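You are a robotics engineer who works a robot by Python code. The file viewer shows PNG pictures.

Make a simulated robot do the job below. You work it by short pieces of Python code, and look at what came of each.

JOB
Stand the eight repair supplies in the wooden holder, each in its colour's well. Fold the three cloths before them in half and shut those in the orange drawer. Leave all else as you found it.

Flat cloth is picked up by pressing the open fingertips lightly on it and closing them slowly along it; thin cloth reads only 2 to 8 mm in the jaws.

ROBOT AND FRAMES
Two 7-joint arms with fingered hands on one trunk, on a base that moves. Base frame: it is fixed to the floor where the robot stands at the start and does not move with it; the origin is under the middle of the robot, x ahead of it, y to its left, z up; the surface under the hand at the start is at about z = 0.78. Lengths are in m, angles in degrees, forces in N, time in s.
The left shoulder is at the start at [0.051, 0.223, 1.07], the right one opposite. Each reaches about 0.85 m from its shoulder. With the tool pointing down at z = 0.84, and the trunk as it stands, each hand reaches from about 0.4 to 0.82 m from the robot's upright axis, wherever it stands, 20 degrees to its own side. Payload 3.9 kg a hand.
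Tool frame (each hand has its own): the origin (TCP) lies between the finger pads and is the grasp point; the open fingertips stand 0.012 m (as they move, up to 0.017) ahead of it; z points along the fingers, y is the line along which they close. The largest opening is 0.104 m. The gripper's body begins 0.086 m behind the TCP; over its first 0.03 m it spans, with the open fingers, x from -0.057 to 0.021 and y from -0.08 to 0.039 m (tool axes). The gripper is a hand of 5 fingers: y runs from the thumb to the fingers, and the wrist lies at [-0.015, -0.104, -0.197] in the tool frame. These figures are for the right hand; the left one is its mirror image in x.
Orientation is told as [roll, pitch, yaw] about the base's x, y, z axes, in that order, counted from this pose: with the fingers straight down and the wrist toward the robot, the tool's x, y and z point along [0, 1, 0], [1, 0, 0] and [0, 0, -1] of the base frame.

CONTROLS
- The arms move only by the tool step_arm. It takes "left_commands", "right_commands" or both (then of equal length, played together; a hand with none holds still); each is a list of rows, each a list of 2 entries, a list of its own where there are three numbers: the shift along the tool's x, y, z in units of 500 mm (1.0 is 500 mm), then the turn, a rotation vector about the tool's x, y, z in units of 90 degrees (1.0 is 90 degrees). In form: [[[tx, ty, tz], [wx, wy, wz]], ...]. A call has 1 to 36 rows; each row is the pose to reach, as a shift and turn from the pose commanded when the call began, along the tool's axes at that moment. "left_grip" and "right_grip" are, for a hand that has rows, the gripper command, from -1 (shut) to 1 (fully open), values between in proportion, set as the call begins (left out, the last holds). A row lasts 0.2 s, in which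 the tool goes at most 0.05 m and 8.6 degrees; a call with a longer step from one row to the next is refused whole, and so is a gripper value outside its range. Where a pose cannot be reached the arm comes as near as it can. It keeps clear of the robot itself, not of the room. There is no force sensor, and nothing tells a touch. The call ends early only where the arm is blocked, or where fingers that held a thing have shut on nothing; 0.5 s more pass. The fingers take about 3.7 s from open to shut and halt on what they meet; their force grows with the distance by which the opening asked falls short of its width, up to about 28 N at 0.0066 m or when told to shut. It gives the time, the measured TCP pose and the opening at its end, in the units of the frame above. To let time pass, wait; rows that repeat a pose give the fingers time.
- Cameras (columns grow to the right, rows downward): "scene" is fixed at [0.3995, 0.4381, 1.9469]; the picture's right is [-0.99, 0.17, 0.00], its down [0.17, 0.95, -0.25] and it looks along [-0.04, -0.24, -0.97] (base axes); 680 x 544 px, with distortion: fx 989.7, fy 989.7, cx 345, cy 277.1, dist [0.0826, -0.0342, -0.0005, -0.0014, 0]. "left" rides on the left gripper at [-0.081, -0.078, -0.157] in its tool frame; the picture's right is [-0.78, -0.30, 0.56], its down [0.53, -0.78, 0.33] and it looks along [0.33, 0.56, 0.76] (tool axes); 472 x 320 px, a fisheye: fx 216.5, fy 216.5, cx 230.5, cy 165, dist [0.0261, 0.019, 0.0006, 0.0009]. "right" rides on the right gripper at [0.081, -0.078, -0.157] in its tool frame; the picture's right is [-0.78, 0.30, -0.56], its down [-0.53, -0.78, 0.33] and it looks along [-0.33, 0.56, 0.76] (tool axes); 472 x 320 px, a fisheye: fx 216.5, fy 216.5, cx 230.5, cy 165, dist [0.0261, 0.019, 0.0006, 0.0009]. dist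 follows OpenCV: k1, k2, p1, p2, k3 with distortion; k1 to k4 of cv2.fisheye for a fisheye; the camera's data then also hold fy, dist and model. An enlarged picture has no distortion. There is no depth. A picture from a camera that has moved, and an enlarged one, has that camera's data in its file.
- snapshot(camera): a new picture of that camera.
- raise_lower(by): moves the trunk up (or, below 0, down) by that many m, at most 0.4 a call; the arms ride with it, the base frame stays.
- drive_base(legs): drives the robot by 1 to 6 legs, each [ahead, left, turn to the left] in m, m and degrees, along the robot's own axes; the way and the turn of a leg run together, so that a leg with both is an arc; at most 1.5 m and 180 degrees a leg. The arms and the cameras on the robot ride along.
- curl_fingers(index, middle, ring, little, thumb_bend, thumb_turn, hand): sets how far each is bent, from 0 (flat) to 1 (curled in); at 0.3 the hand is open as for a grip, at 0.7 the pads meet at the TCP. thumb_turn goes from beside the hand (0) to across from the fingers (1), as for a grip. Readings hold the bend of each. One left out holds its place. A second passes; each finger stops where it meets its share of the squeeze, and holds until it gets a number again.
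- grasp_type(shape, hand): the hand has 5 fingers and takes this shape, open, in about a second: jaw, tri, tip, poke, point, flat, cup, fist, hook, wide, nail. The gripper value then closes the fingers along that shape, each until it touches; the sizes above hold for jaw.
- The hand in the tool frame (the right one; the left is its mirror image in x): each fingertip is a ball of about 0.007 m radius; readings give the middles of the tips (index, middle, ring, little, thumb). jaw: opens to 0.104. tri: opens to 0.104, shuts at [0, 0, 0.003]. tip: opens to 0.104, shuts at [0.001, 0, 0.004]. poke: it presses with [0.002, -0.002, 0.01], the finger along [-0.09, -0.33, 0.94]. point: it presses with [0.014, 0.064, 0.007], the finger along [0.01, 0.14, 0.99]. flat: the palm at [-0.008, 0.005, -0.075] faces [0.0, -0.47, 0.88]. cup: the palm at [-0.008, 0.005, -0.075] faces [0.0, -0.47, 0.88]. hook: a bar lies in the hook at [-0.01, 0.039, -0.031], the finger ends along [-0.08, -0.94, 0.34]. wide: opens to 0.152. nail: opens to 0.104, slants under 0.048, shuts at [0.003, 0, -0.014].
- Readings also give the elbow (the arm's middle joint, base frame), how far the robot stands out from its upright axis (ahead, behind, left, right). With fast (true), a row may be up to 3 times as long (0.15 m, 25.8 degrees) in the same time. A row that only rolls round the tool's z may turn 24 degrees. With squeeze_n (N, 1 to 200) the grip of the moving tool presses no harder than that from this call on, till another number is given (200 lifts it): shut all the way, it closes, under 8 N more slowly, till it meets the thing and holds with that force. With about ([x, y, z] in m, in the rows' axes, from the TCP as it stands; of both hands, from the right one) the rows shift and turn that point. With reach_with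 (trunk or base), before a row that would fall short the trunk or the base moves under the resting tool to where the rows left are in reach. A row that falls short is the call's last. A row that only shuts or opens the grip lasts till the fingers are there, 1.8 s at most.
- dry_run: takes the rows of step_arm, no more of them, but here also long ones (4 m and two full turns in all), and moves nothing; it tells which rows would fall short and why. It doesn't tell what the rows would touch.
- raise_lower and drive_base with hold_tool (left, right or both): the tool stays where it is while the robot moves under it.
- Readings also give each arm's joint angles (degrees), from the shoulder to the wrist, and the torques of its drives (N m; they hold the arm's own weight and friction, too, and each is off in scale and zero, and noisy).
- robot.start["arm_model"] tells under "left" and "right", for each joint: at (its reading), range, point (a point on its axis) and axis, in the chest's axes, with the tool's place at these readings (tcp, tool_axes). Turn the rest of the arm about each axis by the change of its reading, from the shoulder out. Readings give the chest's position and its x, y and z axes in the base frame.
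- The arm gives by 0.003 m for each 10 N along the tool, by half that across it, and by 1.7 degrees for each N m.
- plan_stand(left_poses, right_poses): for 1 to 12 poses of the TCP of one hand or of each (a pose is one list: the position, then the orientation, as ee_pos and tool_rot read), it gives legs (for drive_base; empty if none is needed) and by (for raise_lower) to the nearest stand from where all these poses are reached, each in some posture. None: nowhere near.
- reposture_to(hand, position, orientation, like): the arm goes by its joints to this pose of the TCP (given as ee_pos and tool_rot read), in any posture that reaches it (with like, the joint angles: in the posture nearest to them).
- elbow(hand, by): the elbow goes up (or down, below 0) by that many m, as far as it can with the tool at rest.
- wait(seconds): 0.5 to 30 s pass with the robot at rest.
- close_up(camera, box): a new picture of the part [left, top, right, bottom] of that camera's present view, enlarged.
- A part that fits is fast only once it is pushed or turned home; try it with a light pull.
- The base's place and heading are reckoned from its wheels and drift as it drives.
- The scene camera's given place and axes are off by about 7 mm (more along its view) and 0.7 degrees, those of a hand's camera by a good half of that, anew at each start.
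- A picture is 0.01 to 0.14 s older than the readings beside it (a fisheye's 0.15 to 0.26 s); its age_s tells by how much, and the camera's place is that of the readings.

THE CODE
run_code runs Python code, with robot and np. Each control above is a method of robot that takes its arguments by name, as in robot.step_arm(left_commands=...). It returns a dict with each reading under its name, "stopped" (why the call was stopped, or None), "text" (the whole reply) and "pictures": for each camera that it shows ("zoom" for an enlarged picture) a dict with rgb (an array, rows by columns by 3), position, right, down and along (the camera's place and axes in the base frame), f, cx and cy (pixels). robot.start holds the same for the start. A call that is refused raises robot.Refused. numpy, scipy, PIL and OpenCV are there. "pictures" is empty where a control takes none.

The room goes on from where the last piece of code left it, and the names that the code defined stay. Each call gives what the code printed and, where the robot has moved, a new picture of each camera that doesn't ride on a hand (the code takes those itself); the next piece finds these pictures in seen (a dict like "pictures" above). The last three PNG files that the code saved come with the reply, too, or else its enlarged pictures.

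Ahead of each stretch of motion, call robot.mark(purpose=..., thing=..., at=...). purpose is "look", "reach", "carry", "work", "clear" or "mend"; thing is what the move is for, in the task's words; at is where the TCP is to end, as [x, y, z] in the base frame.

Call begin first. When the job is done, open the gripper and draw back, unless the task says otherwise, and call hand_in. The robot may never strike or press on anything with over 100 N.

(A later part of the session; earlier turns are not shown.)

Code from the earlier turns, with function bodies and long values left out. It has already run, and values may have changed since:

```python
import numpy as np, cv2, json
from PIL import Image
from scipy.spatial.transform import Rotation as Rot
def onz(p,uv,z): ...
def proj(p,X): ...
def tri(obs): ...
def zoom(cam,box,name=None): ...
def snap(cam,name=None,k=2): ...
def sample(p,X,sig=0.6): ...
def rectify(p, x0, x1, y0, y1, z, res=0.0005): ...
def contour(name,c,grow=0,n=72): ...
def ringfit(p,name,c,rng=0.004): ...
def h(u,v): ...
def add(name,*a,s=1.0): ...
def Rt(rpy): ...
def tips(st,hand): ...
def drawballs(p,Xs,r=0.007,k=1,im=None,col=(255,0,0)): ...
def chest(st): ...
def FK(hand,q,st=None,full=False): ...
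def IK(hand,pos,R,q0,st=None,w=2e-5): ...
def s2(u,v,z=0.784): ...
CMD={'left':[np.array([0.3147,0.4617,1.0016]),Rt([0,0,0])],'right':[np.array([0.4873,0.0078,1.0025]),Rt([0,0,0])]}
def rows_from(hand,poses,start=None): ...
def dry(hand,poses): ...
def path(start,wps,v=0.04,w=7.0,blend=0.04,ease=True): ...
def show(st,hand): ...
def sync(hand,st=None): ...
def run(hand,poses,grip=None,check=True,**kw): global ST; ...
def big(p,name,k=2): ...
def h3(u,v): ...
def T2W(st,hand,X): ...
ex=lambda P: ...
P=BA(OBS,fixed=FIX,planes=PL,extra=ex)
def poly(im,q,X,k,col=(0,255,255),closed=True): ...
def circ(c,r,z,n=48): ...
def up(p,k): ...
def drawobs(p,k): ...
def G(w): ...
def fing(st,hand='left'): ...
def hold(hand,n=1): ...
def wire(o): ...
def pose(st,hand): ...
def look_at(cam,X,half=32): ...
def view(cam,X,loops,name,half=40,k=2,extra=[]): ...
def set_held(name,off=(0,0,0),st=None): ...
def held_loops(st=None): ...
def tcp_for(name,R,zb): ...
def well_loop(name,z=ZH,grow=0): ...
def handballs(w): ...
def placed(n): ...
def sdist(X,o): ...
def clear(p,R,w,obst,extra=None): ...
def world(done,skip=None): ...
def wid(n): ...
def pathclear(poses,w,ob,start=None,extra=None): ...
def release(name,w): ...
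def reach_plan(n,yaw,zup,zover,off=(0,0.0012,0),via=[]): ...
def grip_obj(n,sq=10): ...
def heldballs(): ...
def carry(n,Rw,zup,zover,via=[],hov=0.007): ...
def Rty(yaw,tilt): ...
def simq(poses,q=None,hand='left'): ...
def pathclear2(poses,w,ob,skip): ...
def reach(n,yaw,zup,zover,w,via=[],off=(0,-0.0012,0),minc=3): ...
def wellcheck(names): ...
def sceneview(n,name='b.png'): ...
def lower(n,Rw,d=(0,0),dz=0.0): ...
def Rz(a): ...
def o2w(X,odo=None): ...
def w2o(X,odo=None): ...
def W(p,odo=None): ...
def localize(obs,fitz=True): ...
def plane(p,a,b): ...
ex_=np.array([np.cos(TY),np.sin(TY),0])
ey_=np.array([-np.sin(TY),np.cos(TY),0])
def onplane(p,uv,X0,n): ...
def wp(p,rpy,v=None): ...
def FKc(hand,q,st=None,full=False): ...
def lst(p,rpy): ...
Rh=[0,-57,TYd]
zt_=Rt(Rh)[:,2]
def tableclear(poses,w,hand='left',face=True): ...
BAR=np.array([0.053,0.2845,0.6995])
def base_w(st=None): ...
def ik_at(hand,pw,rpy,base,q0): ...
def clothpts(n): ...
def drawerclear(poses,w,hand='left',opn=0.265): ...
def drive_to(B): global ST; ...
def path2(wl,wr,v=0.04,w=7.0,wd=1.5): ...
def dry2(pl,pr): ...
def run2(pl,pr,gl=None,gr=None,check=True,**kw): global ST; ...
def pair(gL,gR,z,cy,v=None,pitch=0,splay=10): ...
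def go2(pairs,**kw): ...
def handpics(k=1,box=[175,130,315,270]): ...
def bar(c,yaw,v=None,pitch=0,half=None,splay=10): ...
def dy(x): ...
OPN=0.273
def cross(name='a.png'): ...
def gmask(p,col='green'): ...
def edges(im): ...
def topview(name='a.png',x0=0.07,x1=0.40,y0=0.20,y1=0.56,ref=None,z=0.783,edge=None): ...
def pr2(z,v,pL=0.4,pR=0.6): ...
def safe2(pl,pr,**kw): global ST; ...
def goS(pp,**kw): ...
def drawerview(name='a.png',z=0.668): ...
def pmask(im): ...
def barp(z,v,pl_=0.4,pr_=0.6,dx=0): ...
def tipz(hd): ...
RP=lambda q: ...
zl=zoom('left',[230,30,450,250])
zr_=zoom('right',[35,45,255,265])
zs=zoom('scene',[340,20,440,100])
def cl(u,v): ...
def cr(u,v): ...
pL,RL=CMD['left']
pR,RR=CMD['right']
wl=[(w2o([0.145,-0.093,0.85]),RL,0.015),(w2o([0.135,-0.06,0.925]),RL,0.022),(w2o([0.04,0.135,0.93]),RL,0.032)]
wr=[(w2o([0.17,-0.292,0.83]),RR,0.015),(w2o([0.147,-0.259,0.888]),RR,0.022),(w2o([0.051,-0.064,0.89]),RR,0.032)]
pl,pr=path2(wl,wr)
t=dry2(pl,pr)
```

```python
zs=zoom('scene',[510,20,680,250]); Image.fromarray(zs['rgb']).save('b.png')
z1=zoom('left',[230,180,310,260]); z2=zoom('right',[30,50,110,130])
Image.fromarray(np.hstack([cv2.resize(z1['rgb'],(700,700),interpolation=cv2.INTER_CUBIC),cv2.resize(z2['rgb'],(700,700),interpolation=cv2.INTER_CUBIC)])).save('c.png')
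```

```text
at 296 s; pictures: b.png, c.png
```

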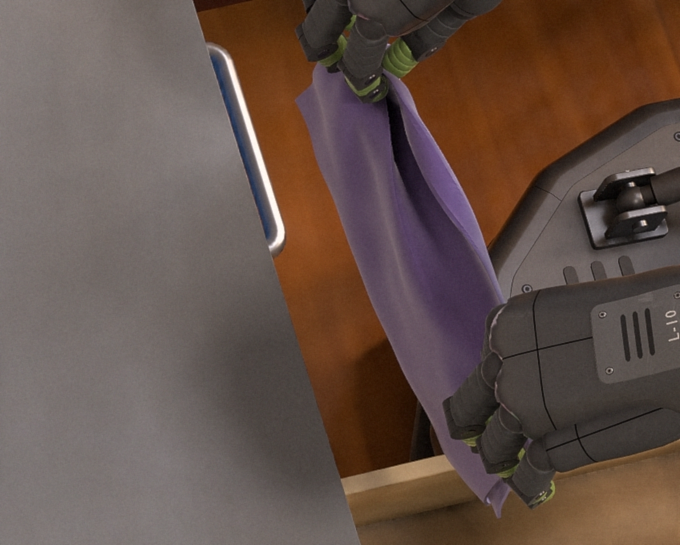

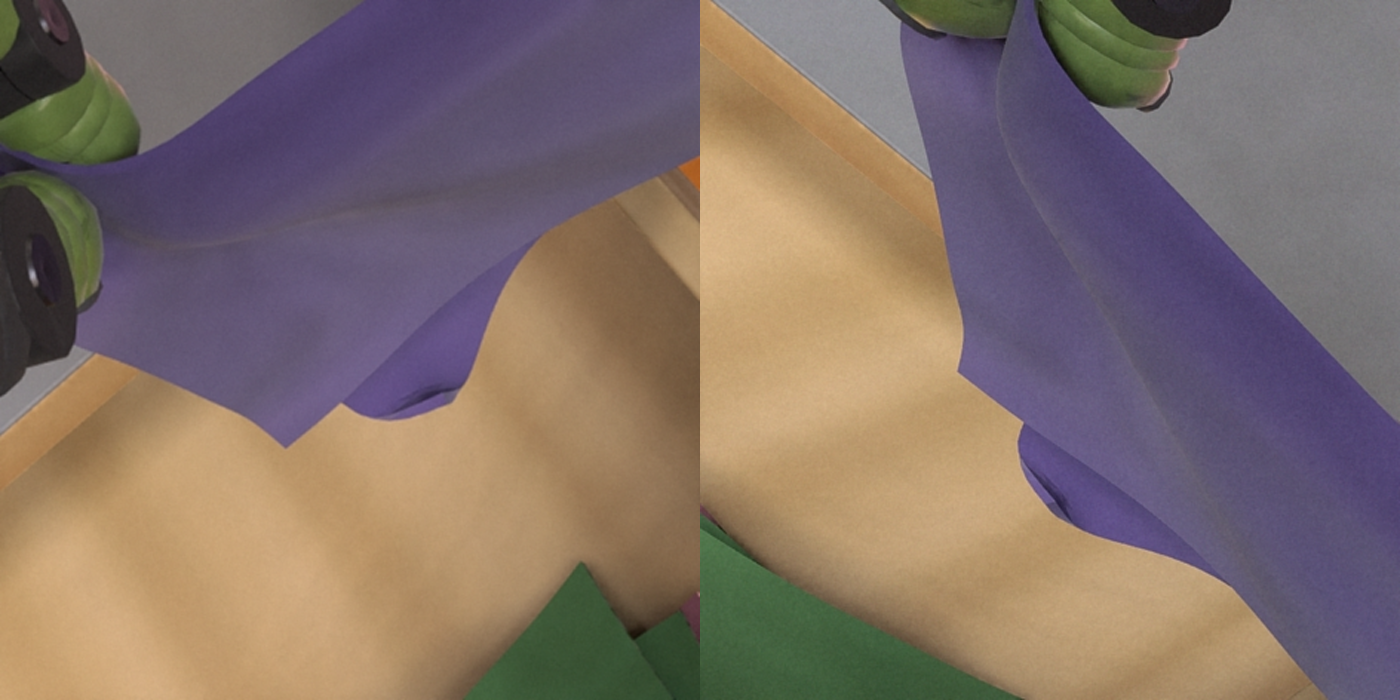

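```python
robot.mark(purpose='carry',thing='purple cloth',at=[0.033,0.384,0.93])
drive_to((-0.419,0.195))
a=snap('left','l.png'); b=snap('right','r.png')
```

```text
None 297.8 (array([-0.4248,  0.2046]), np.float64(0.7810345658154514))
left [0.0312 0.389  0.9283] [-0.3, 0.1, -7.6] 0.0
right [0.0422 0.1904 0.8887] [-0.5, 0.0, 12.5] 0.0032
at 298 s; pictures: scene, l.png, r.png
```

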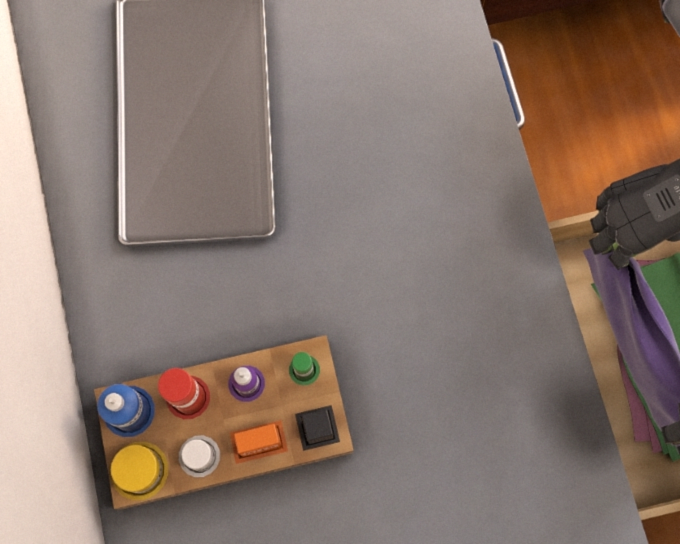

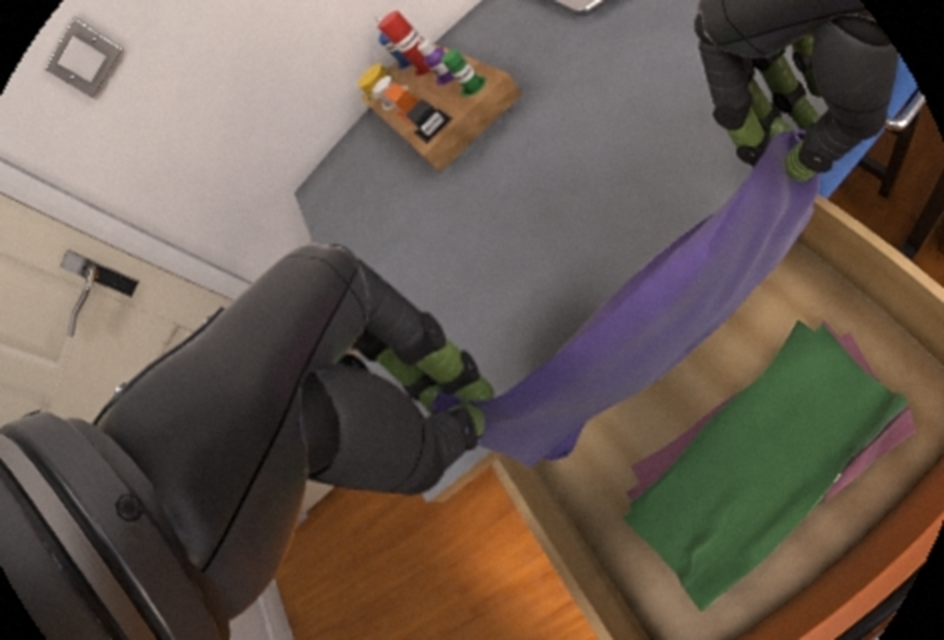

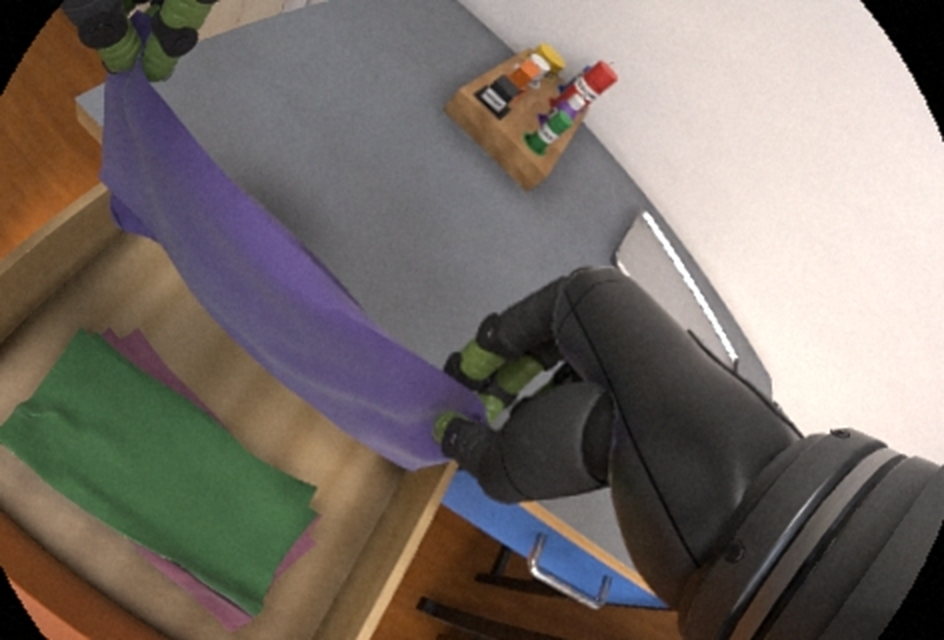

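```python
for k in 'ABCD': print(k,proj(W(a),P[k])*2+0.5,proj(W(b),P[k])*2+0.5)
sc=snap('scene')
Xg=onz(sc,h(1184,568),0.672); print('green corner',Xg, proj(W(a),Xg)*2+.5, proj(W(b),Xg)*2+.5)
z1=zoom('left',[170,10,270,100]); z2=zoom('right',[215,15,315,105])
Image.fromarray(np.hstack([cv2.resize(z1['rgb'],None,fx=1.5,fy=1.5,interpolation=cv2.INTER_CUBIC),cv2.resize(z2['rgb'],None,fx=1.5,fy=1.5,interpolation=cv2.INTER_CUBIC)])).save('c.png'); print(z1['rgb'].shape)
for k in 'BC': print(k,proj(W(z1),P[k])*1.5,proj(W(z2),P[k])*1.5+[708,0])
```

```text
A [421.4936  35.095 ] [593.3772 112.5899]
B [510.0306  70.149 ] [551.9837 179.6849]
C [425.8232 151.2571] [465.8501  93.5449]
D [362.3804  93.6492] [535.0314  51.3912]
green corner [0.0234 0.1806 0.672 ] [794.0836 321.7504] [316.7886 482.8899]
(472, 472, 3)
B [589.9674 242.4979] [1086.9431  605.4513]
C [321.1555 545.5561] [828.7595 314.507 ]
at 298 s; pictures: c.png
```

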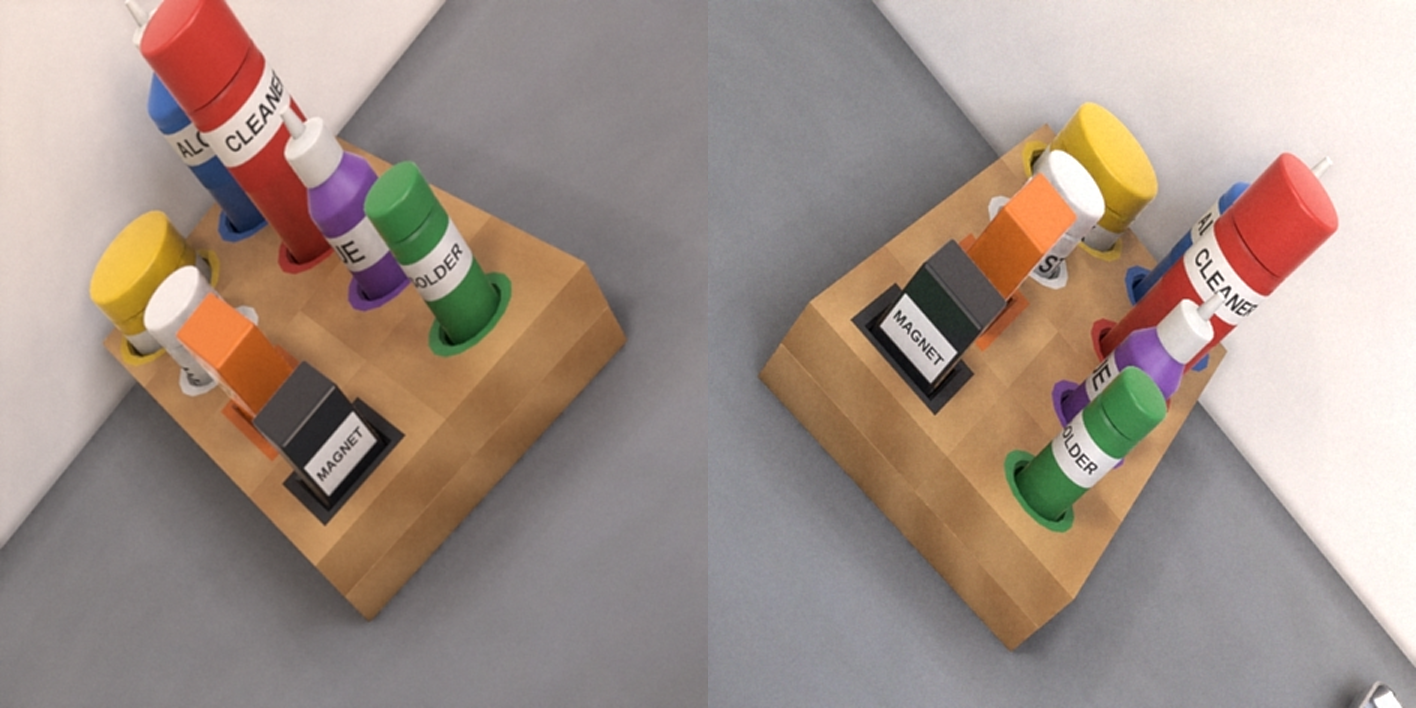

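```python
q=lambda u,v:np.array([(u+.5)/1.5-.5,(v+.5)/1.5-.5])
obs=[(z1,q(583,262),P['B']),(z1,q(320,567),P['C']),(z1,q(104,343),P['D']),(z2,q(1074-708,598),P['B']),(z2,q(812-708,301),P['C']),(z2,q(1047-708,123),P['D']),(a,h(798,321),Xg),(b,h(317,486),Xg)]
ODO=localize(obs)
print(base_w(),o2w(CMD['left'][0]),o2w(CMD['right'][0]))
pL,RL=CMD['left']; pR,RR=CMD['right']
LY=lambda x:dy(x)+0.099; RY=lambda x:dy(x)-0.100
wl=[(w2o([x,LY(x),z]),RL,v) for x,z,v in ((0.032,0.81,0.025),(0.002,0.786,0.018),(-0.042,0.742,0.018),(-0.076,0.703,0.018),(-0.090,0.691,0.012))]
wr=[(w2o([x,RY(x),z]),RR,v) for x,z,v in ((0.043,0.768,0.025),(0.018,0.746,0.018),(-0.012,0.718,0.018),(-0.034,0.699,0.018),(-0.045,0.691,0.012))]
pl,pr=path2(wl,wr); print(len(pl)); print(dry2(pl,pr)[:400])
print(drawerclear(pl,0.0,'left',opn=OPN),drawerclear(pr,0.0,'right',opn=OPN))
print([round(np.linalg.norm(l[0]-r[0]),4) for l,r in zip(pl,pr)])
```

```text
odo [ 0.7561 -4.1682 -1.2799] -1.4273363639389405 res mm [ 0.3 -2.  -0.9 -2.  -3.   1.1  0.8  0.5  0.3  2.9 -3.6  0.3 -1.2  1.4
 -0.3 -0.  -0.6]
(array([-0.4221,  0.214 ]), np.float64(-0.22733636393894052)) [0.0371 0.3903 0.9285] [0.0445 0.1916 0.8889]
17
every row is in reach
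left fingertips at the last pose, as now bent (base frame): [[-0.094, 0.373, 0.688], [-0.09, 0.389, 0.689], [-0.097, 0.406, 0.693], [-0.092, 0.421, 0.705], [-0.103, 0.382, 0.692]]
right fingertips at the last pose, as now bent (base frame): [[-0.043, 0.194, 0.688], [-0.04, 0.174, 0.689], [-0.041, 0.156, 0.692], [-0.037, 0.142, 0.704], [-0.055, 0.184, 0.691]]
{'front': 27, 'lw': 27, 'rw': 215, 'floor': 10, 'table': 37, 'bar': 95} {'front': 56, 'lw': 205, 'rw': 28, 'floor': 10, 'table': 9, 'bar': 124}
[np.float64(0.2028), np.float64(0.2029), np.float64(0.2029), np.float64(0.203), np.float64(0.203), np.float64(0.203), np.float64(0.2029), np.float64(0.2026), np.float64(0.2021), np.float64(0.2015), np.float64(0.2012), np.float64(0.2009), np.float64(0.2007), np.float64(0.2009), np.float64(0.2012), np.float64(0.2015), np.float64(0.2016)]
at 298 s; pictures: scene
```

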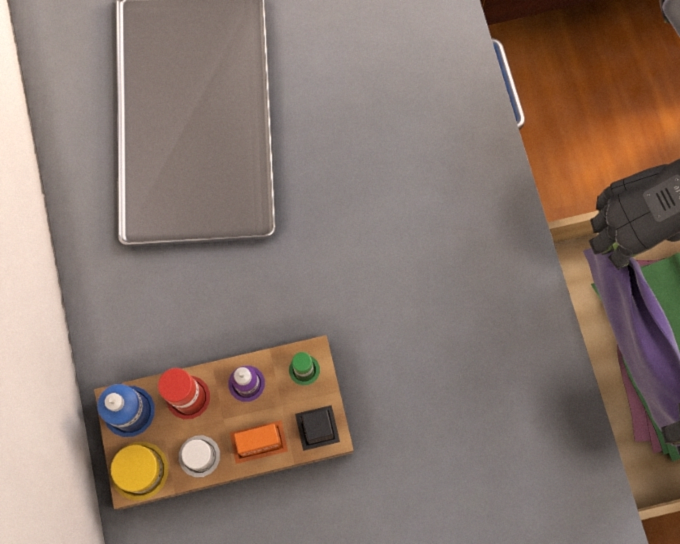

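```python
z3=zoom('left',[300,150,470,320]); z4=zoom('right',[0,150,170,320])
Image.fromarray(np.hstack([cv2.resize(z3['rgb'],None,fx=1.5,fy=1.5,interpolation=cv2.INTER_CUBIC),cv2.resize(z4['rgb'],None,fx=1.5,fy=1.5,interpolation=cv2.INTER_CUBIC)])).save('c.png')
```

```text
at 298 s; pictures: c.png
```

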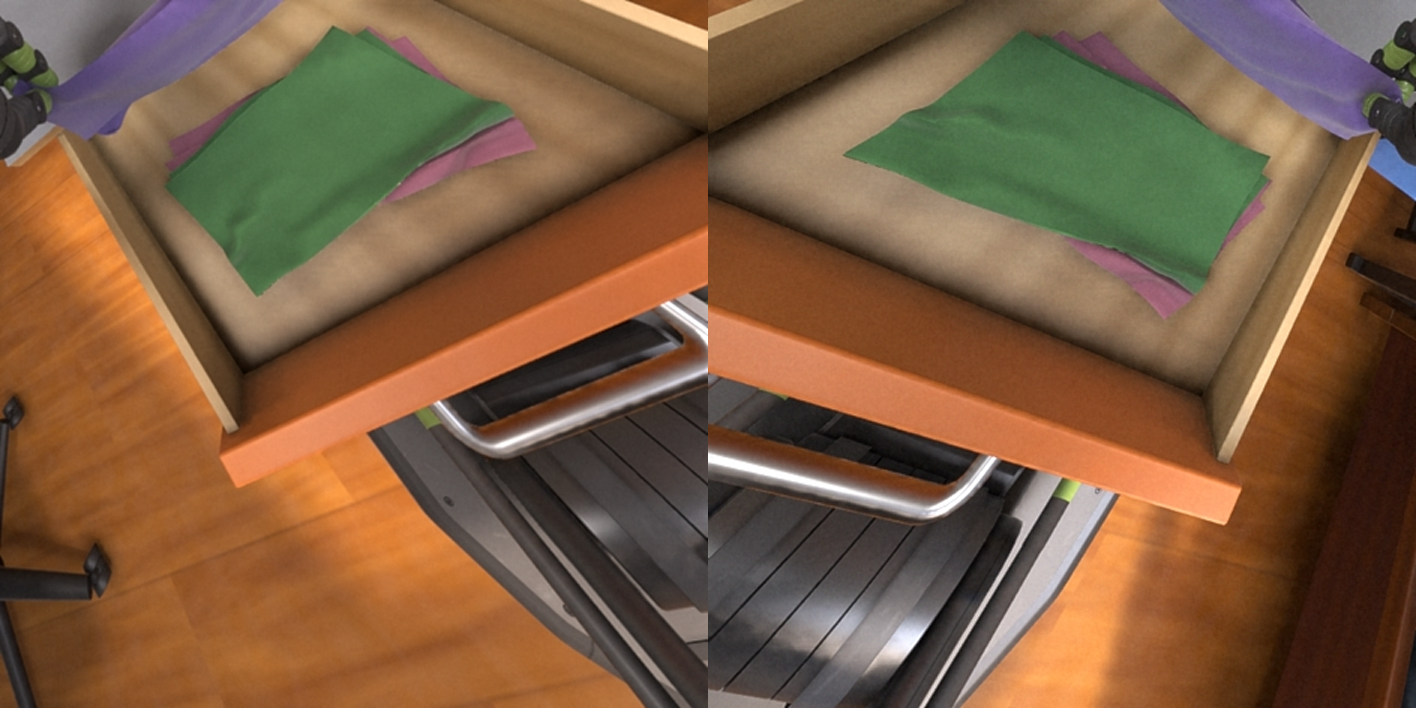

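```python
for n,l,r in [('fold left',(259,295),(845,154)),('fold right',(513,114),(1199,294)),('far right',(332,26),(1270,158)),('far left',(166,186),(1019,32)),('pink fold r',(535,149),(1165,319)),('front top L',(236,487),None)]:
    if r: print(n,tri([(W(z3),q(*l)),(W(z4),q(r[0]-708,r[1]))]))
```

```text
fold left (array([-0.1199,  0.3967,  0.6983]), array([0.0003, 0.0003]))
fold right (array([-0.0986,  0.1557,  0.6663]), array([0.0003, 0.0003]))
far right (array([0.0259, 0.1739, 0.6547]), array([0.0012, 0.0012]))
far left (array([-0.0175,  0.4129,  0.687 ]), array([0.0012, 0.0012]))
pink fold r (array([-0.1214,  0.168 ,  0.6666]), array([0.0005, 0.0005]))
at 298 s; pictures: none, as the robot has not moved
```

```python
robot.mark(purpose='carry',thing='purple cloth',at=[-0.09,0.377,0.692])
wl=[(w2o([x,LY(x),z]),RL,v) for x,z,v in ((0.029,0.81,0.025),(0.0,0.786,0.018),(-0.043,0.742,0.018),(-0.076,0.704,0.018),(-0.089,0.692,0.012))]
wr=[(w2o([x,RY(x),z]),RR,v) for x,z,v in ((0.036,0.768,0.025),(0.014,0.746,0.018),(-0.014,0.718,0.018),(-0.034,0.700,0.018),(-0.045,0.692,0.012))]
pl,pr=path2(wl,wr); t=dry2(pl,pr); assert 'fall short' not in t,t
print(drawerclear(pl,0.0,'left',opn=OPN),drawerclear(pr,0.0,'right',opn=OPN))
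safe2(pl,pr)
a=snap('left','l.png'); b=snap('right','r.png'); cross('b.png')
```

```text
{'front': 28, 'lw': 28, 'rw': 216, 'floor': 11, 'table': 39, 'bar': 97} {'front': 57, 'lw': 205, 'rw': 28, 'floor': 11, 'table': 14, 'bar': 124}
t=302.9 left world [-0.0886  0.3765  0.6926] rot [-0.4, 0.1, -7.6] w 0.0
  bend [0.67, 0.7, 0.72, 0.72, 0.71, 1.0] w 0.0 tips [[-0.0043, 0.0064, 0.0053], [0.0119, 0.0084, 0.004], [0.0281, -0.0001, 0.0], [0.0424, 0.0019, -0.0127], [0.0027, -0.0027, 0.0012]]
t=302.9 right world [-0.044   0.1804  0.6913] rot [-0.4, 0.0, 12.5] w 0.0032
  bend [0.68, 0.7, 0.71, 0.71, 0.69, 1.0] w 0.0032 tips [[0.0087, 0.0091, 0.0046], [-0.0105, 0.0071, 0.0029], [-0.028, 0.0036, 0.0001], [-0.0425, 0.0041, -0.0121], [0.0014, -0.0053, 0.0007]]
at 304 s; pictures: scene, l.png, r.png, b.png
```

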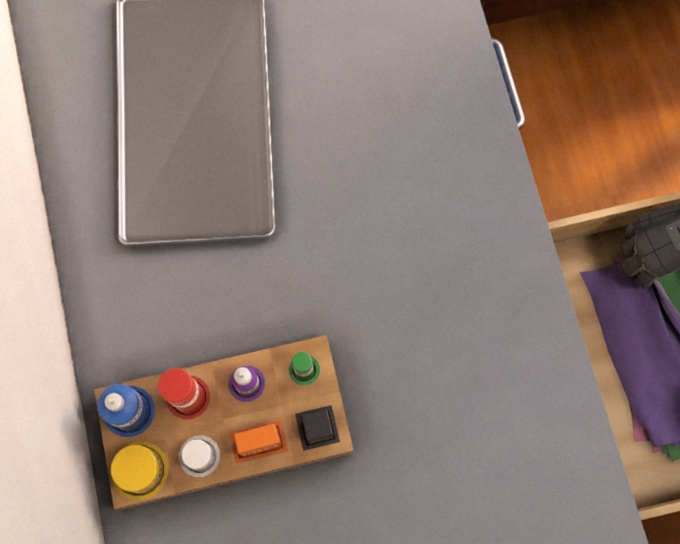

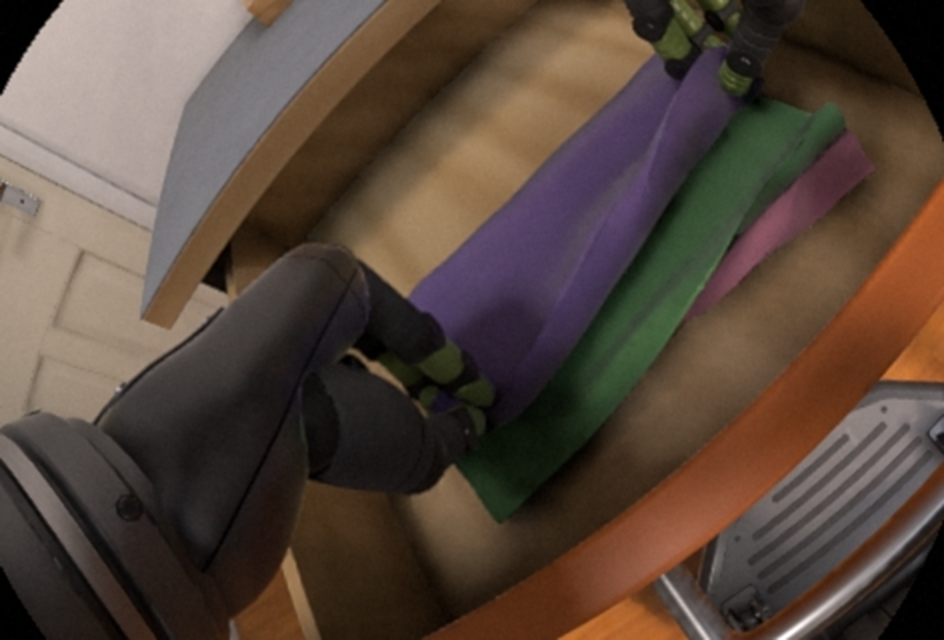

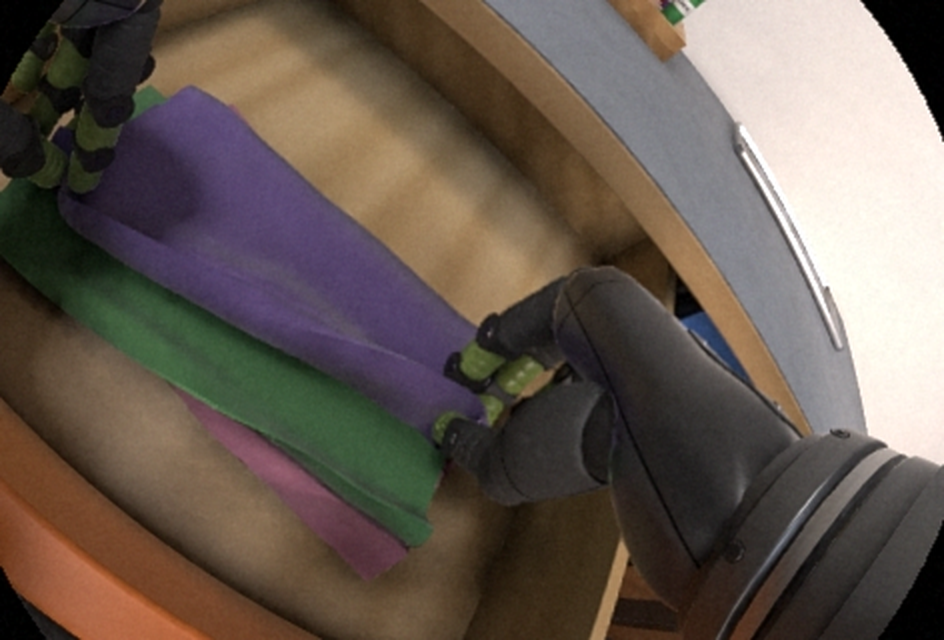

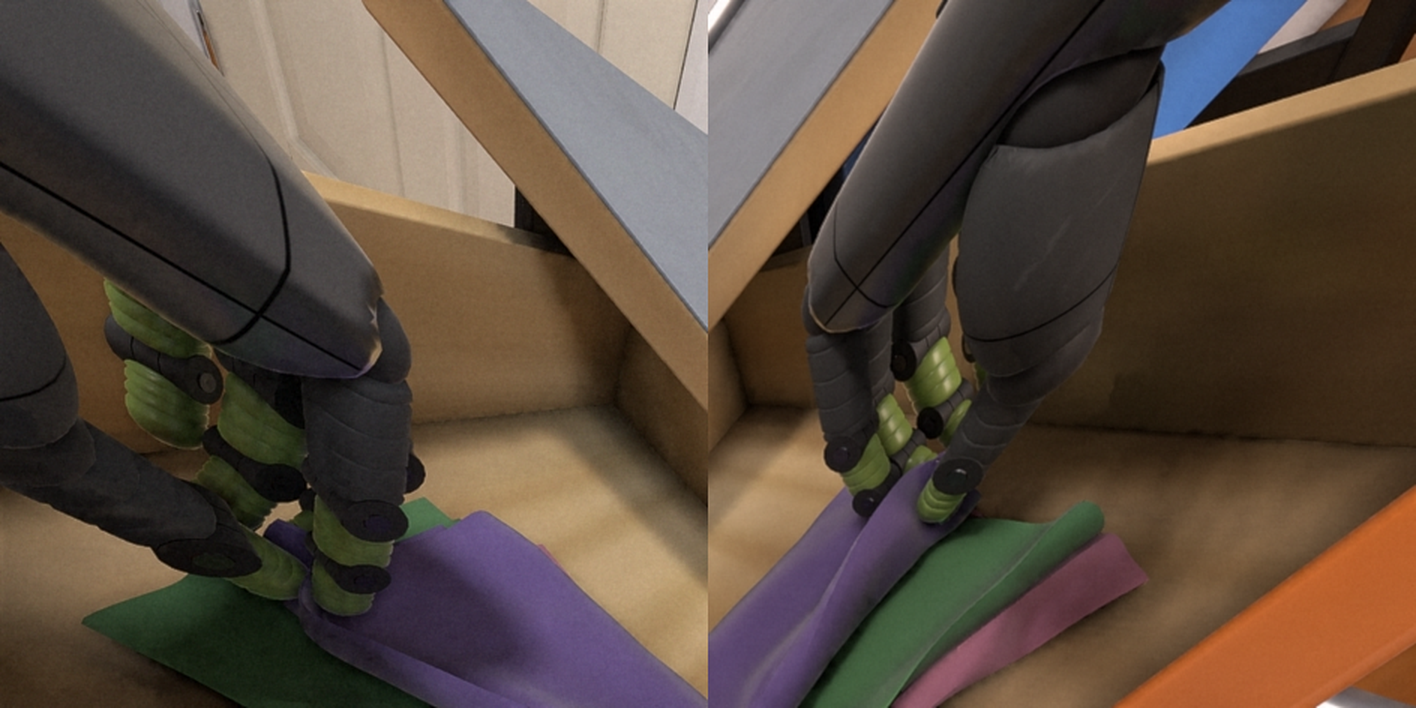

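```python
robot.mark(purpose='work',thing='purple cloth',at=[-0.108,0.376,0.693])
safe2(hold('left',4),hold('right',4),gl=G(0.022),gr=G(0.022))
cross('c.png')
RLp=Rot.from_euler('y',4,degrees=True).as_matrix()@RL; RRq=Rot.from_euler('y',4,degrees=True).as_matrix()@RR
wl=[(w2o([-0.108,LY(-0.108),0.693]),RLp,0.01)]
wr=[(w2o([-0.092,RY(-0.092),0.691]),RRq,0.01)]
pl,pr=path2(wl,wr); t=dry2(pl,pr); assert 'fall short' not in t,t
print(drawerclear(pl,0.022,'left',opn=OPN),drawerclear(pr,0.022,'right',opn=OPN))
safe2(pl,pr)
a=snap('left','l.png'); cross('b.png')
```

```text
t=305.3 left world [-0.0887  0.3766  0.6926] rot [-0.3, 0.1, -7.6] w 0.0239
  bend [0.62, 0.62, 0.61, 0.62, 0.61, 1.0] w 0.0239 tips [[-0.0065, 0.0175, 0.0032], [0.0113, 0.0176, 0.0047], [0.0285, 0.0186, 0.0002], [0.0418, 0.0214, -0.0122], [0.0007, -0.0188, 0.0032]]
t=305.3 right world [-0.0443  0.1797  0.6919] rot [-0.4, 0.0, 12.5] w 0.022
  bend [0.62, 0.61, 0.62, 0.62, 0.62, 1.0] w 0.022 tips [[0.0066, 0.0185, 0.0036], [-0.0113, 0.0179, 0.0042], [-0.028, 0.0188, -0.0005], [-0.0421, 0.0202, -0.0122], [-0.0003, -0.0187, 0.0033]]
{'front': 12, 'lw': 28, 'rw': 216, 'floor': 11, 'table': 117, 'bar': 82} {'front': 16, 'lw': 205, 'rw': 28, 'floor': 9, 'table': 87, 'bar': 83}
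t=307.1 left world [-0.1074  0.3756  0.6935] rot [-1.0, 4.0, -7.6] w 0.0239
  bend [0.62, 0.62, 0.61, 0.62, 0.61, 1.0] w 0.0239 tips [[-0.0065, 0.0175, 0.0032], [0.0113, 0.0176, 0.0047], [0.0285, 0.0186, 0.0002], [0.0418, 0.0214, -0.0122], [0.0007, -0.0188, 0.0032]]
t=307.1 right world [-0.0916  0.1775  0.6912] rot [0.6, 3.8, 12.5] w 0.022
  bend [0.62, 0.61, 0.62, 0.62, 0.62, 1.0] w 0.022 tips [[0.0066, 0.0185, 0.0036], [-0.0113, 0.0179, 0.0042], [-0.028, 0.0188, -0.0005], [-0.0421, 0.0202, -0.0122], [-0.0003, -0.0187, 0.0033]]
at 307 s; pictures: scene, c.png, l.png, b.png
```

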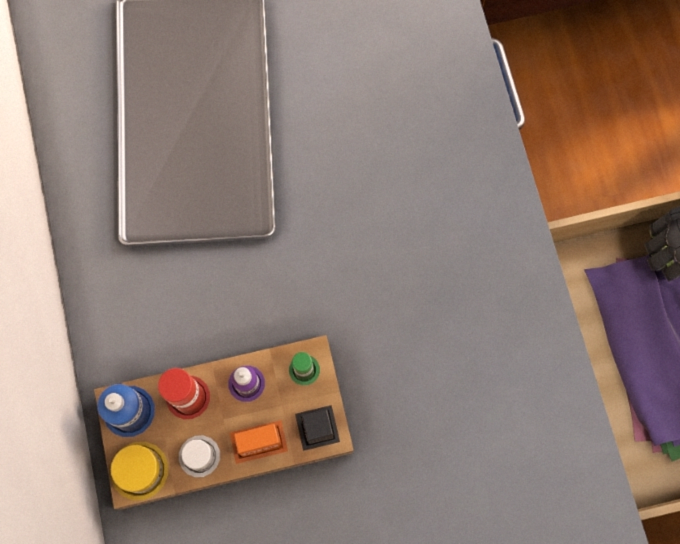

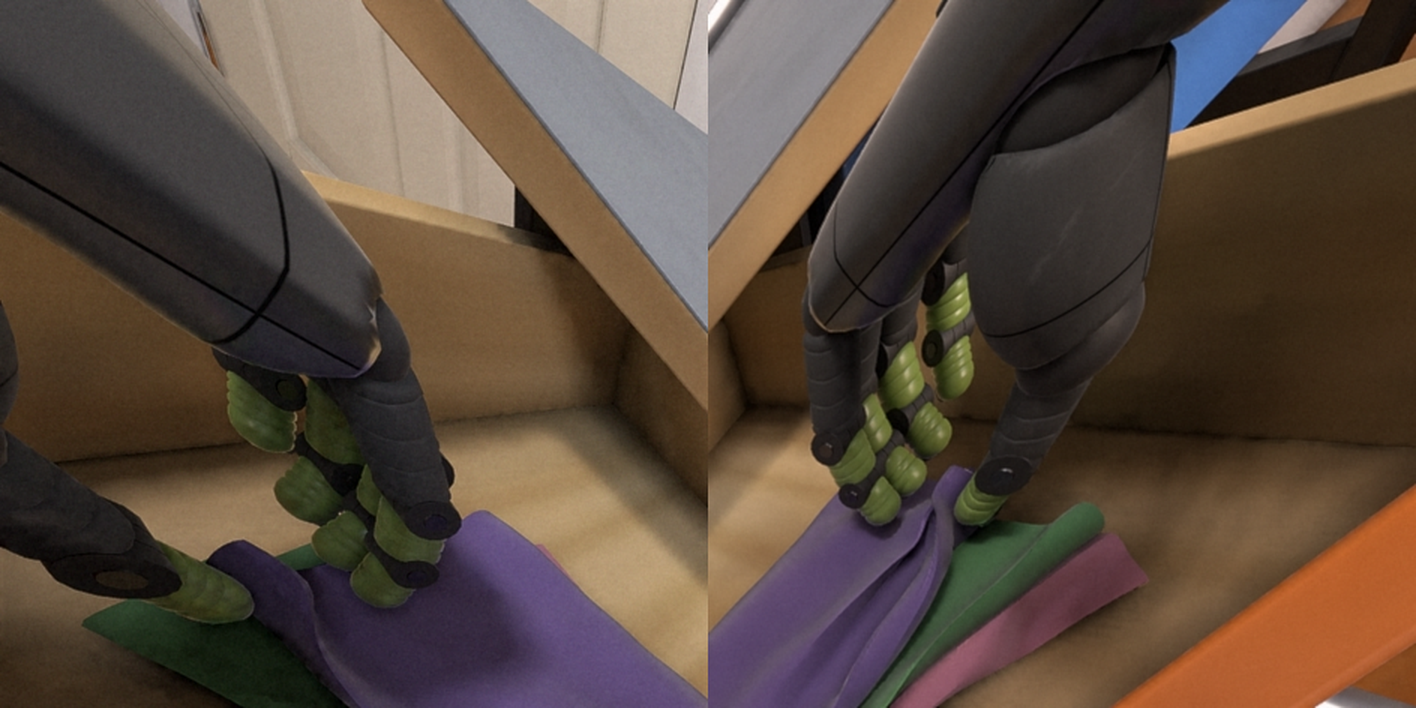

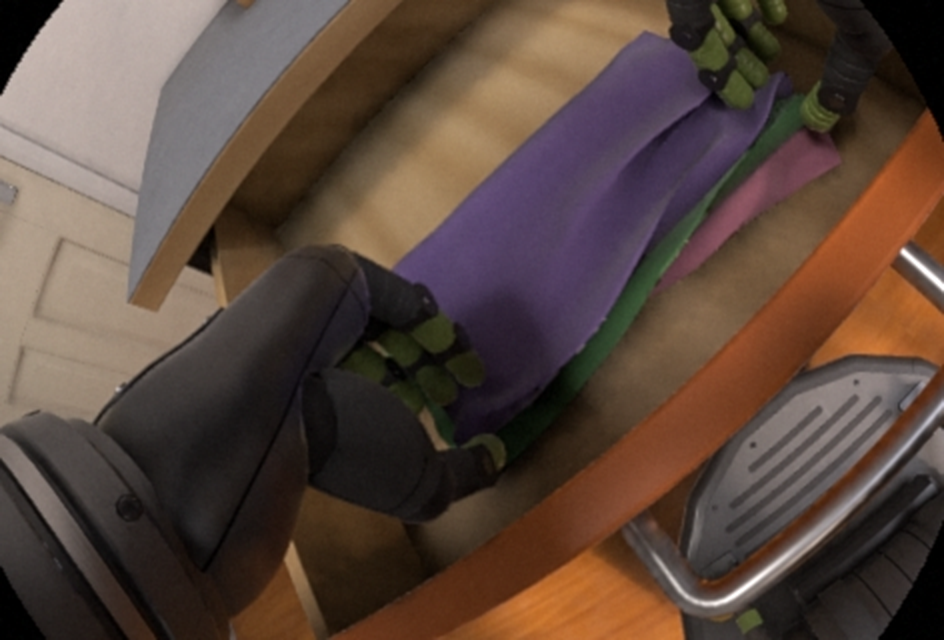

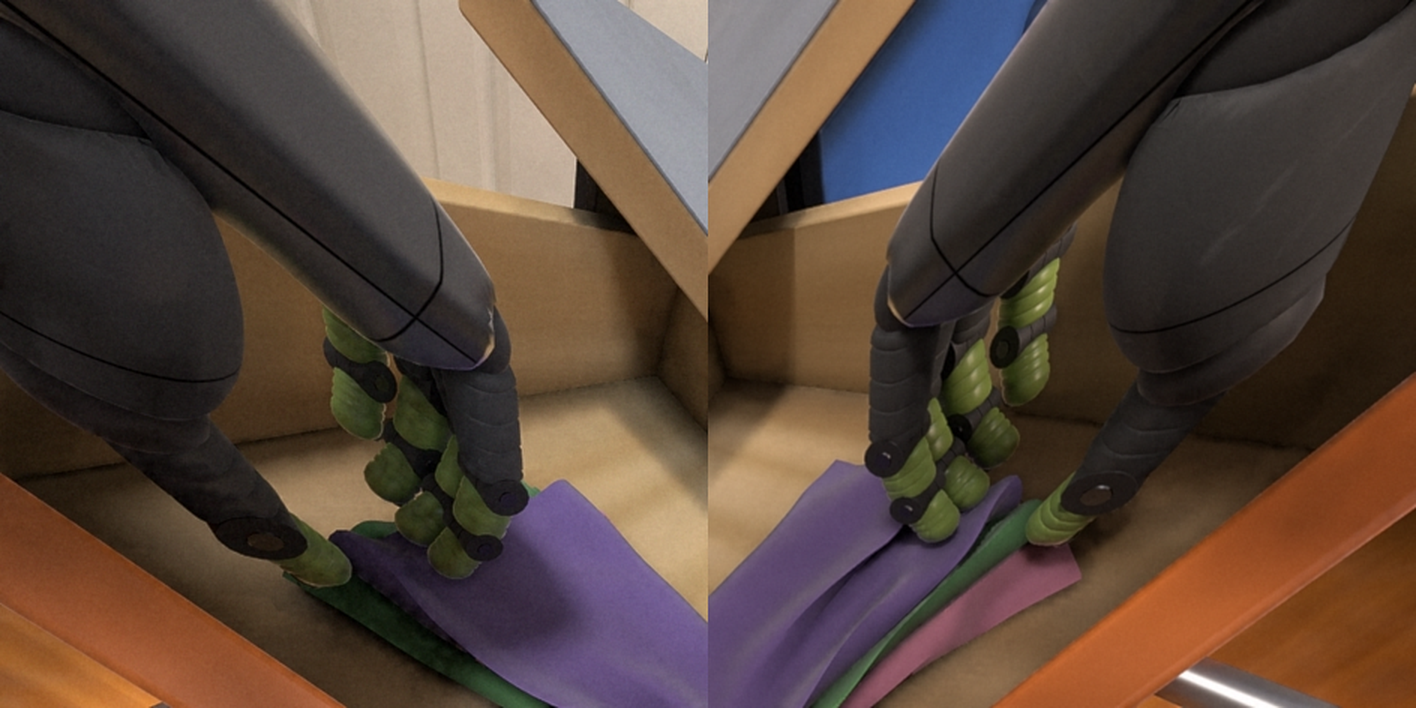

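```python
zl=zoom('left',[190,0,450,260]); zr_=zoom('right',[20,0,280,260])
Image.fromarray(np.vstack([rectify(W(p),-0.15,0.07,0.11,0.45,0.675,res=0.0004) for p in(zl,zr_)])).save('a.png')
zs=zoom('scene',[560,230,680,480]); Image.fromarray(zs['rgb']).save('b.png')
z1=zoom('left',[300,10,420,110]); Image.fromarray(cv2.resize(z1['rgb'],None,fx=2,fy=2,interpolation=cv2.INTER_CUBIC)).save('c.png')
```

```text
at 307 s; pictures: a.png, b.png, c.png
```

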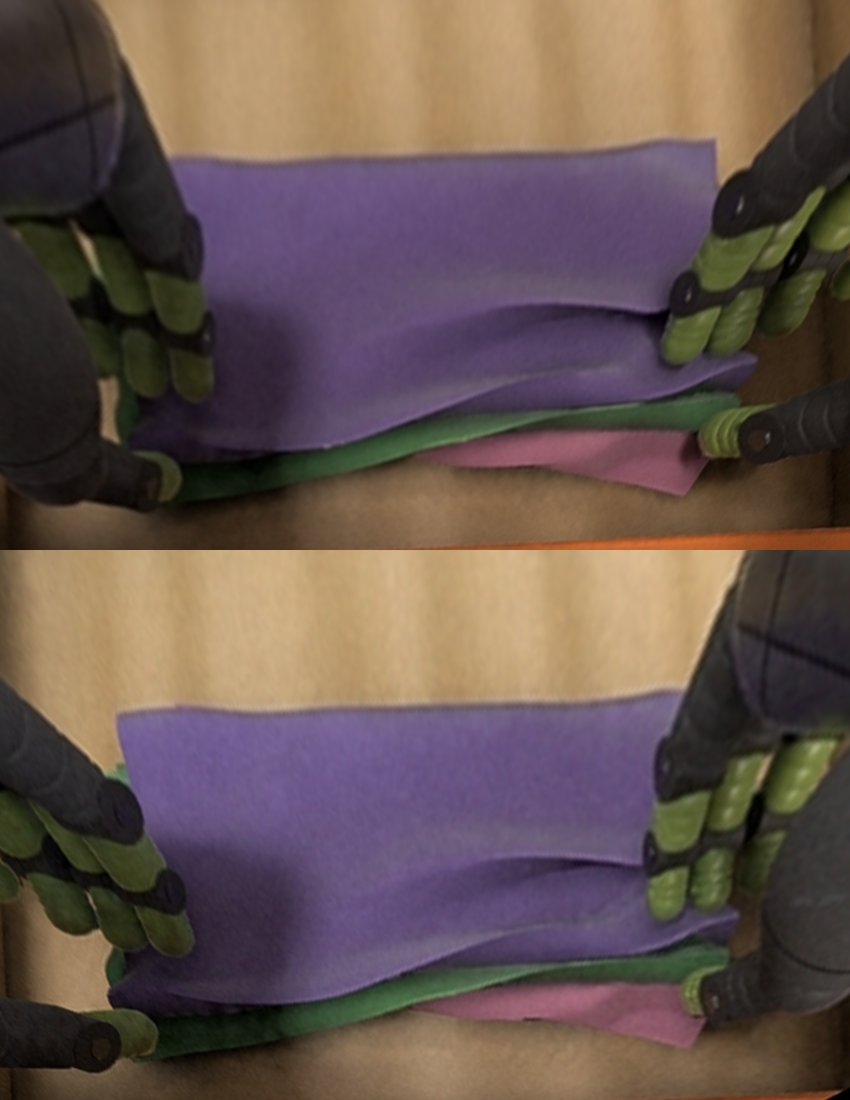

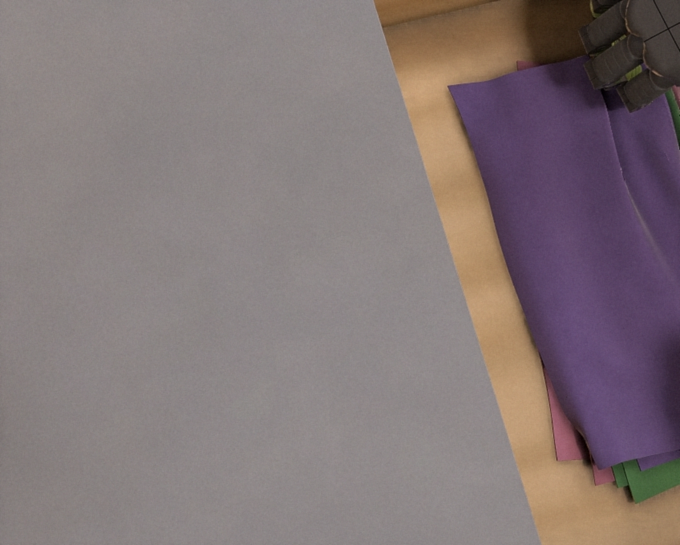

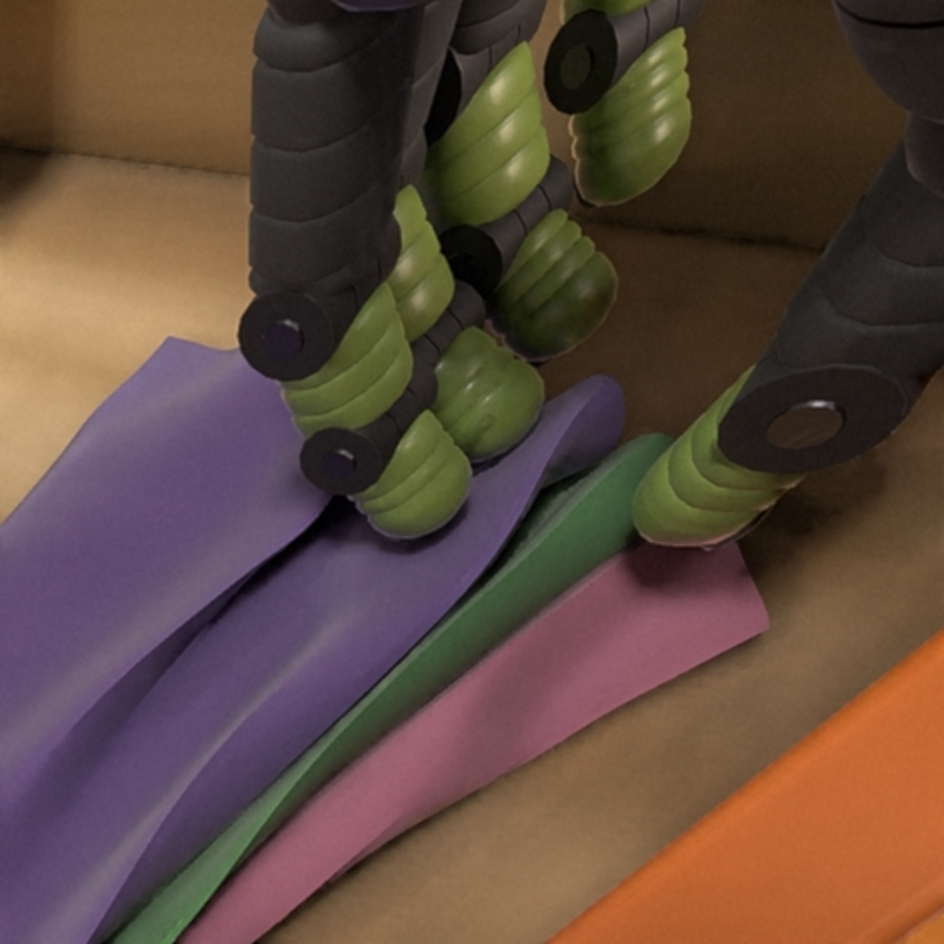

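```python
pL,RL=CMD['left']; pR,RR=CMD['right']
Rv=bar((0,0,0),3.2)
wl=[(w2o([-0.104,0.376,0.712]),RL,0.015),(w2o([-0.025,0.38,0.79]),Rv[0][1],0.035),wp([0.02,0.385,0.82],[0,-25,0],0.035),wp([0.035,0.39,0.83],Rh,0.035)]
wr=[(w2o([-0.090,0.178,0.712]),RR,0.015),(w2o([-0.015,0.175,0.79]),Rv[1][1],0.035),(w2o([0.02,0.13,0.85]),Rv[1][1],0.035),(w2o([0.035,0.08,0.88]),Rv[1][1],0.035)]
PL1,PR1=path2(wl,wr); print(len(PL1)); print(dry2(PL1,PR1)[:600])
print(drawerclear(PL1,0.022,'left',opn=OPN),drawerclear(PR1,0.022,'right',opn=OPN))
sh=np.array([*(base_w()[0]-[-0.56,0.08]),0]); print(sh)
BO=BAR-OPN*ex_; print(BO,zt_)
w2=[wp(np.array([-0.235,0.262,0.795])+sh,Rh,0.035),wp(BO-0.04*zt_-0.012*ey_+sh,Rh,0.025),wp(BO-0.012*ey_+sh,Rh,0.012),wp(BAR-0.012*ey_+sh,Rh,0.04)]
P2=path(PL1[-1],w2)
for q_,e,el in simq(PL1+P2)[::2]: print(q_.round(0),np.round(e,4))
print({j['range'][0]:j['range'][1] for j in robot.start['arm_model']['left']['joints']} if 'joints' in robot.start['arm_model']['left'] else robot.start['arm_model']['left'].keys())
```

```text
15
every row is in reach
left fingertips at the last pose, as now bent (base frame): [[0.038, 0.389, 0.845], [0.037, 0.406, 0.845], [0.033, 0.423, 0.848], [0.023, 0.436, 0.856], [0.017, 0.394, 0.814]]
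right fingertips at the last pose, as now bent (base frame): [[0.048, 0.094, 0.877], [0.053, 0.078, 0.877], [0.058, 0.062, 0.881], [0.063, 0.049, 0.893], [0.014, 0.079, 0.878]]
{'front': 14, 'lw': 28, 'rw': 204, 'floor': 15, 'table': 48, 'bar': 85} {'front': 17, 'lw': 211, 'rw': 28, 'floor': 14, 'table': 62, 'bar': 85}
[0.1379 0.134  0.    ]
[-0.2196  0.2693  0.6995] [ 0.8374  0.0468 -0.5446]
[ 51.  58. -85. 141.  15. -78.  79.] 0.003
[ 56.  58. -82. 141.  24. -80.  76.] 0.0082
[ 64.  58. -77. 140.  31. -82.  74.] 0.0
[ 64.  57. -77. 141.  22. -83.  77.] 0.0013
[ 62.  56. -79. 141.   3. -84.  83.] 0.0061
[ 55.  56. -83. 141. -20. -85.  88.] 0.002
[ 50.  55. -88. 137. -42. -86.  94.] 0.0
[ 48.  53. -90. 133. -54. -87.  98.] 0.0
[ 43.  54. -94. 136. -62. -91.  98.] 0.0
[  34.   55. -100.  138.  -75.  -97.   98.] 0.0
[  29.   53. -104.  133.  -82. -100.  102.] 0.0
[  27.   50. -105.  124.  -83. -101.  107.] 0.0
[  28.   49. -103.  120.  -80.  -99.  110.] 0.0
[  32.   48. -101.  117.  -75.  -95.  113.] 0.0
[ 39.  47. -96. 111. -67. -86. 116.] 0.0
[ 45.  44. -92. 101. -60. -77. 119.] 0.0
[ 51.  39. -90.  89. -57. -69. 122.] 0.0
dict_keys(['at', 'range', 'point', 'axis', 'slides', 'tcp', 'tool_axes'])
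at 307 s; pictures: scene
```

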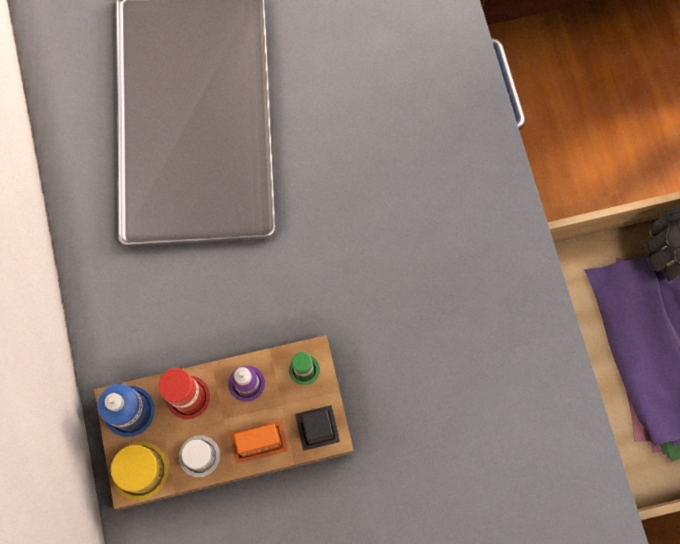

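```python
wl=[(w2o([-0.102,0.376,0.711]),RL,0.015),(w2o([-0.015,0.378,0.785]),Rv[0][1],0.035),wp([0.035,0.385,0.82],[0,-25,0],0.035),wp([0.045,0.39,0.83],Rh,0.035)]
wr=[(w2o([-0.089,0.178,0.712]),RR,0.015),(w2o([-0.012,0.175,0.79]),Rv[1][1],0.035),(w2o([0.025,0.145,0.855]),Rv[1][1],0.035),(w2o([0.035,0.125,0.88]),Rv[1][1],0.035)]
PL1,PR1=path2(wl,wr); t=dry2(PL1,PR1); assert 'fall short' not in t,t
print(drawerclear(PL1,0.022,'left',opn=OPN),drawerclear(PR1,0.022,'right',opn=OPN))
robot.mark(purpose='clear',thing='purple cloth',at=[0.045,0.39,0.83])
safe2(PL1,PR1)
a=snap('left','l.png'); b=snap('right','r.png')
zs=zoom('scene',[560,230,680,480]); Image.fromarray(zs['rgb']).save('b.png')
```

```text
{'front': 14, 'lw': 28, 'rw': 204, 'floor': 15, 'table': 39, 'bar': 85} {'front': 17, 'lw': 211, 'rw': 28, 'floor': 14, 'table': 59, 'bar': 86}
t=311.0 left world [0.0457 0.3894 0.8297] rot [0.3, -56.7, 4.4] w 0.0239
  bend [0.62, 0.62, 0.61, 0.62, 0.61, 1.0] w 0.0239 tips [[-0.0065, 0.0175, 0.0032], [0.0113, 0.0176, 0.0047], [0.0285, 0.0186, 0.0002], [0.0418, 0.0214, -0.0122], [0.0007, -0.0188, 0.0032]]
t=311.0 right world [0.0356 0.1245 0.8796] rot [0.1, 0.0, 14.7] w 0.022
  bend [0.62, 0.61, 0.62, 0.62, 0.62, 1.0] w 0.022 tips [[0.0066, 0.0185, 0.0036], [-0.0113, 0.0179, 0.0042], [-0.028, 0.0188, -0.0005], [-0.0421, 0.0202, -0.0122], [-0.0003, -0.0187, 0.0033]]
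at 311 s; pictures: scene, l.png, r.png, b.png
```

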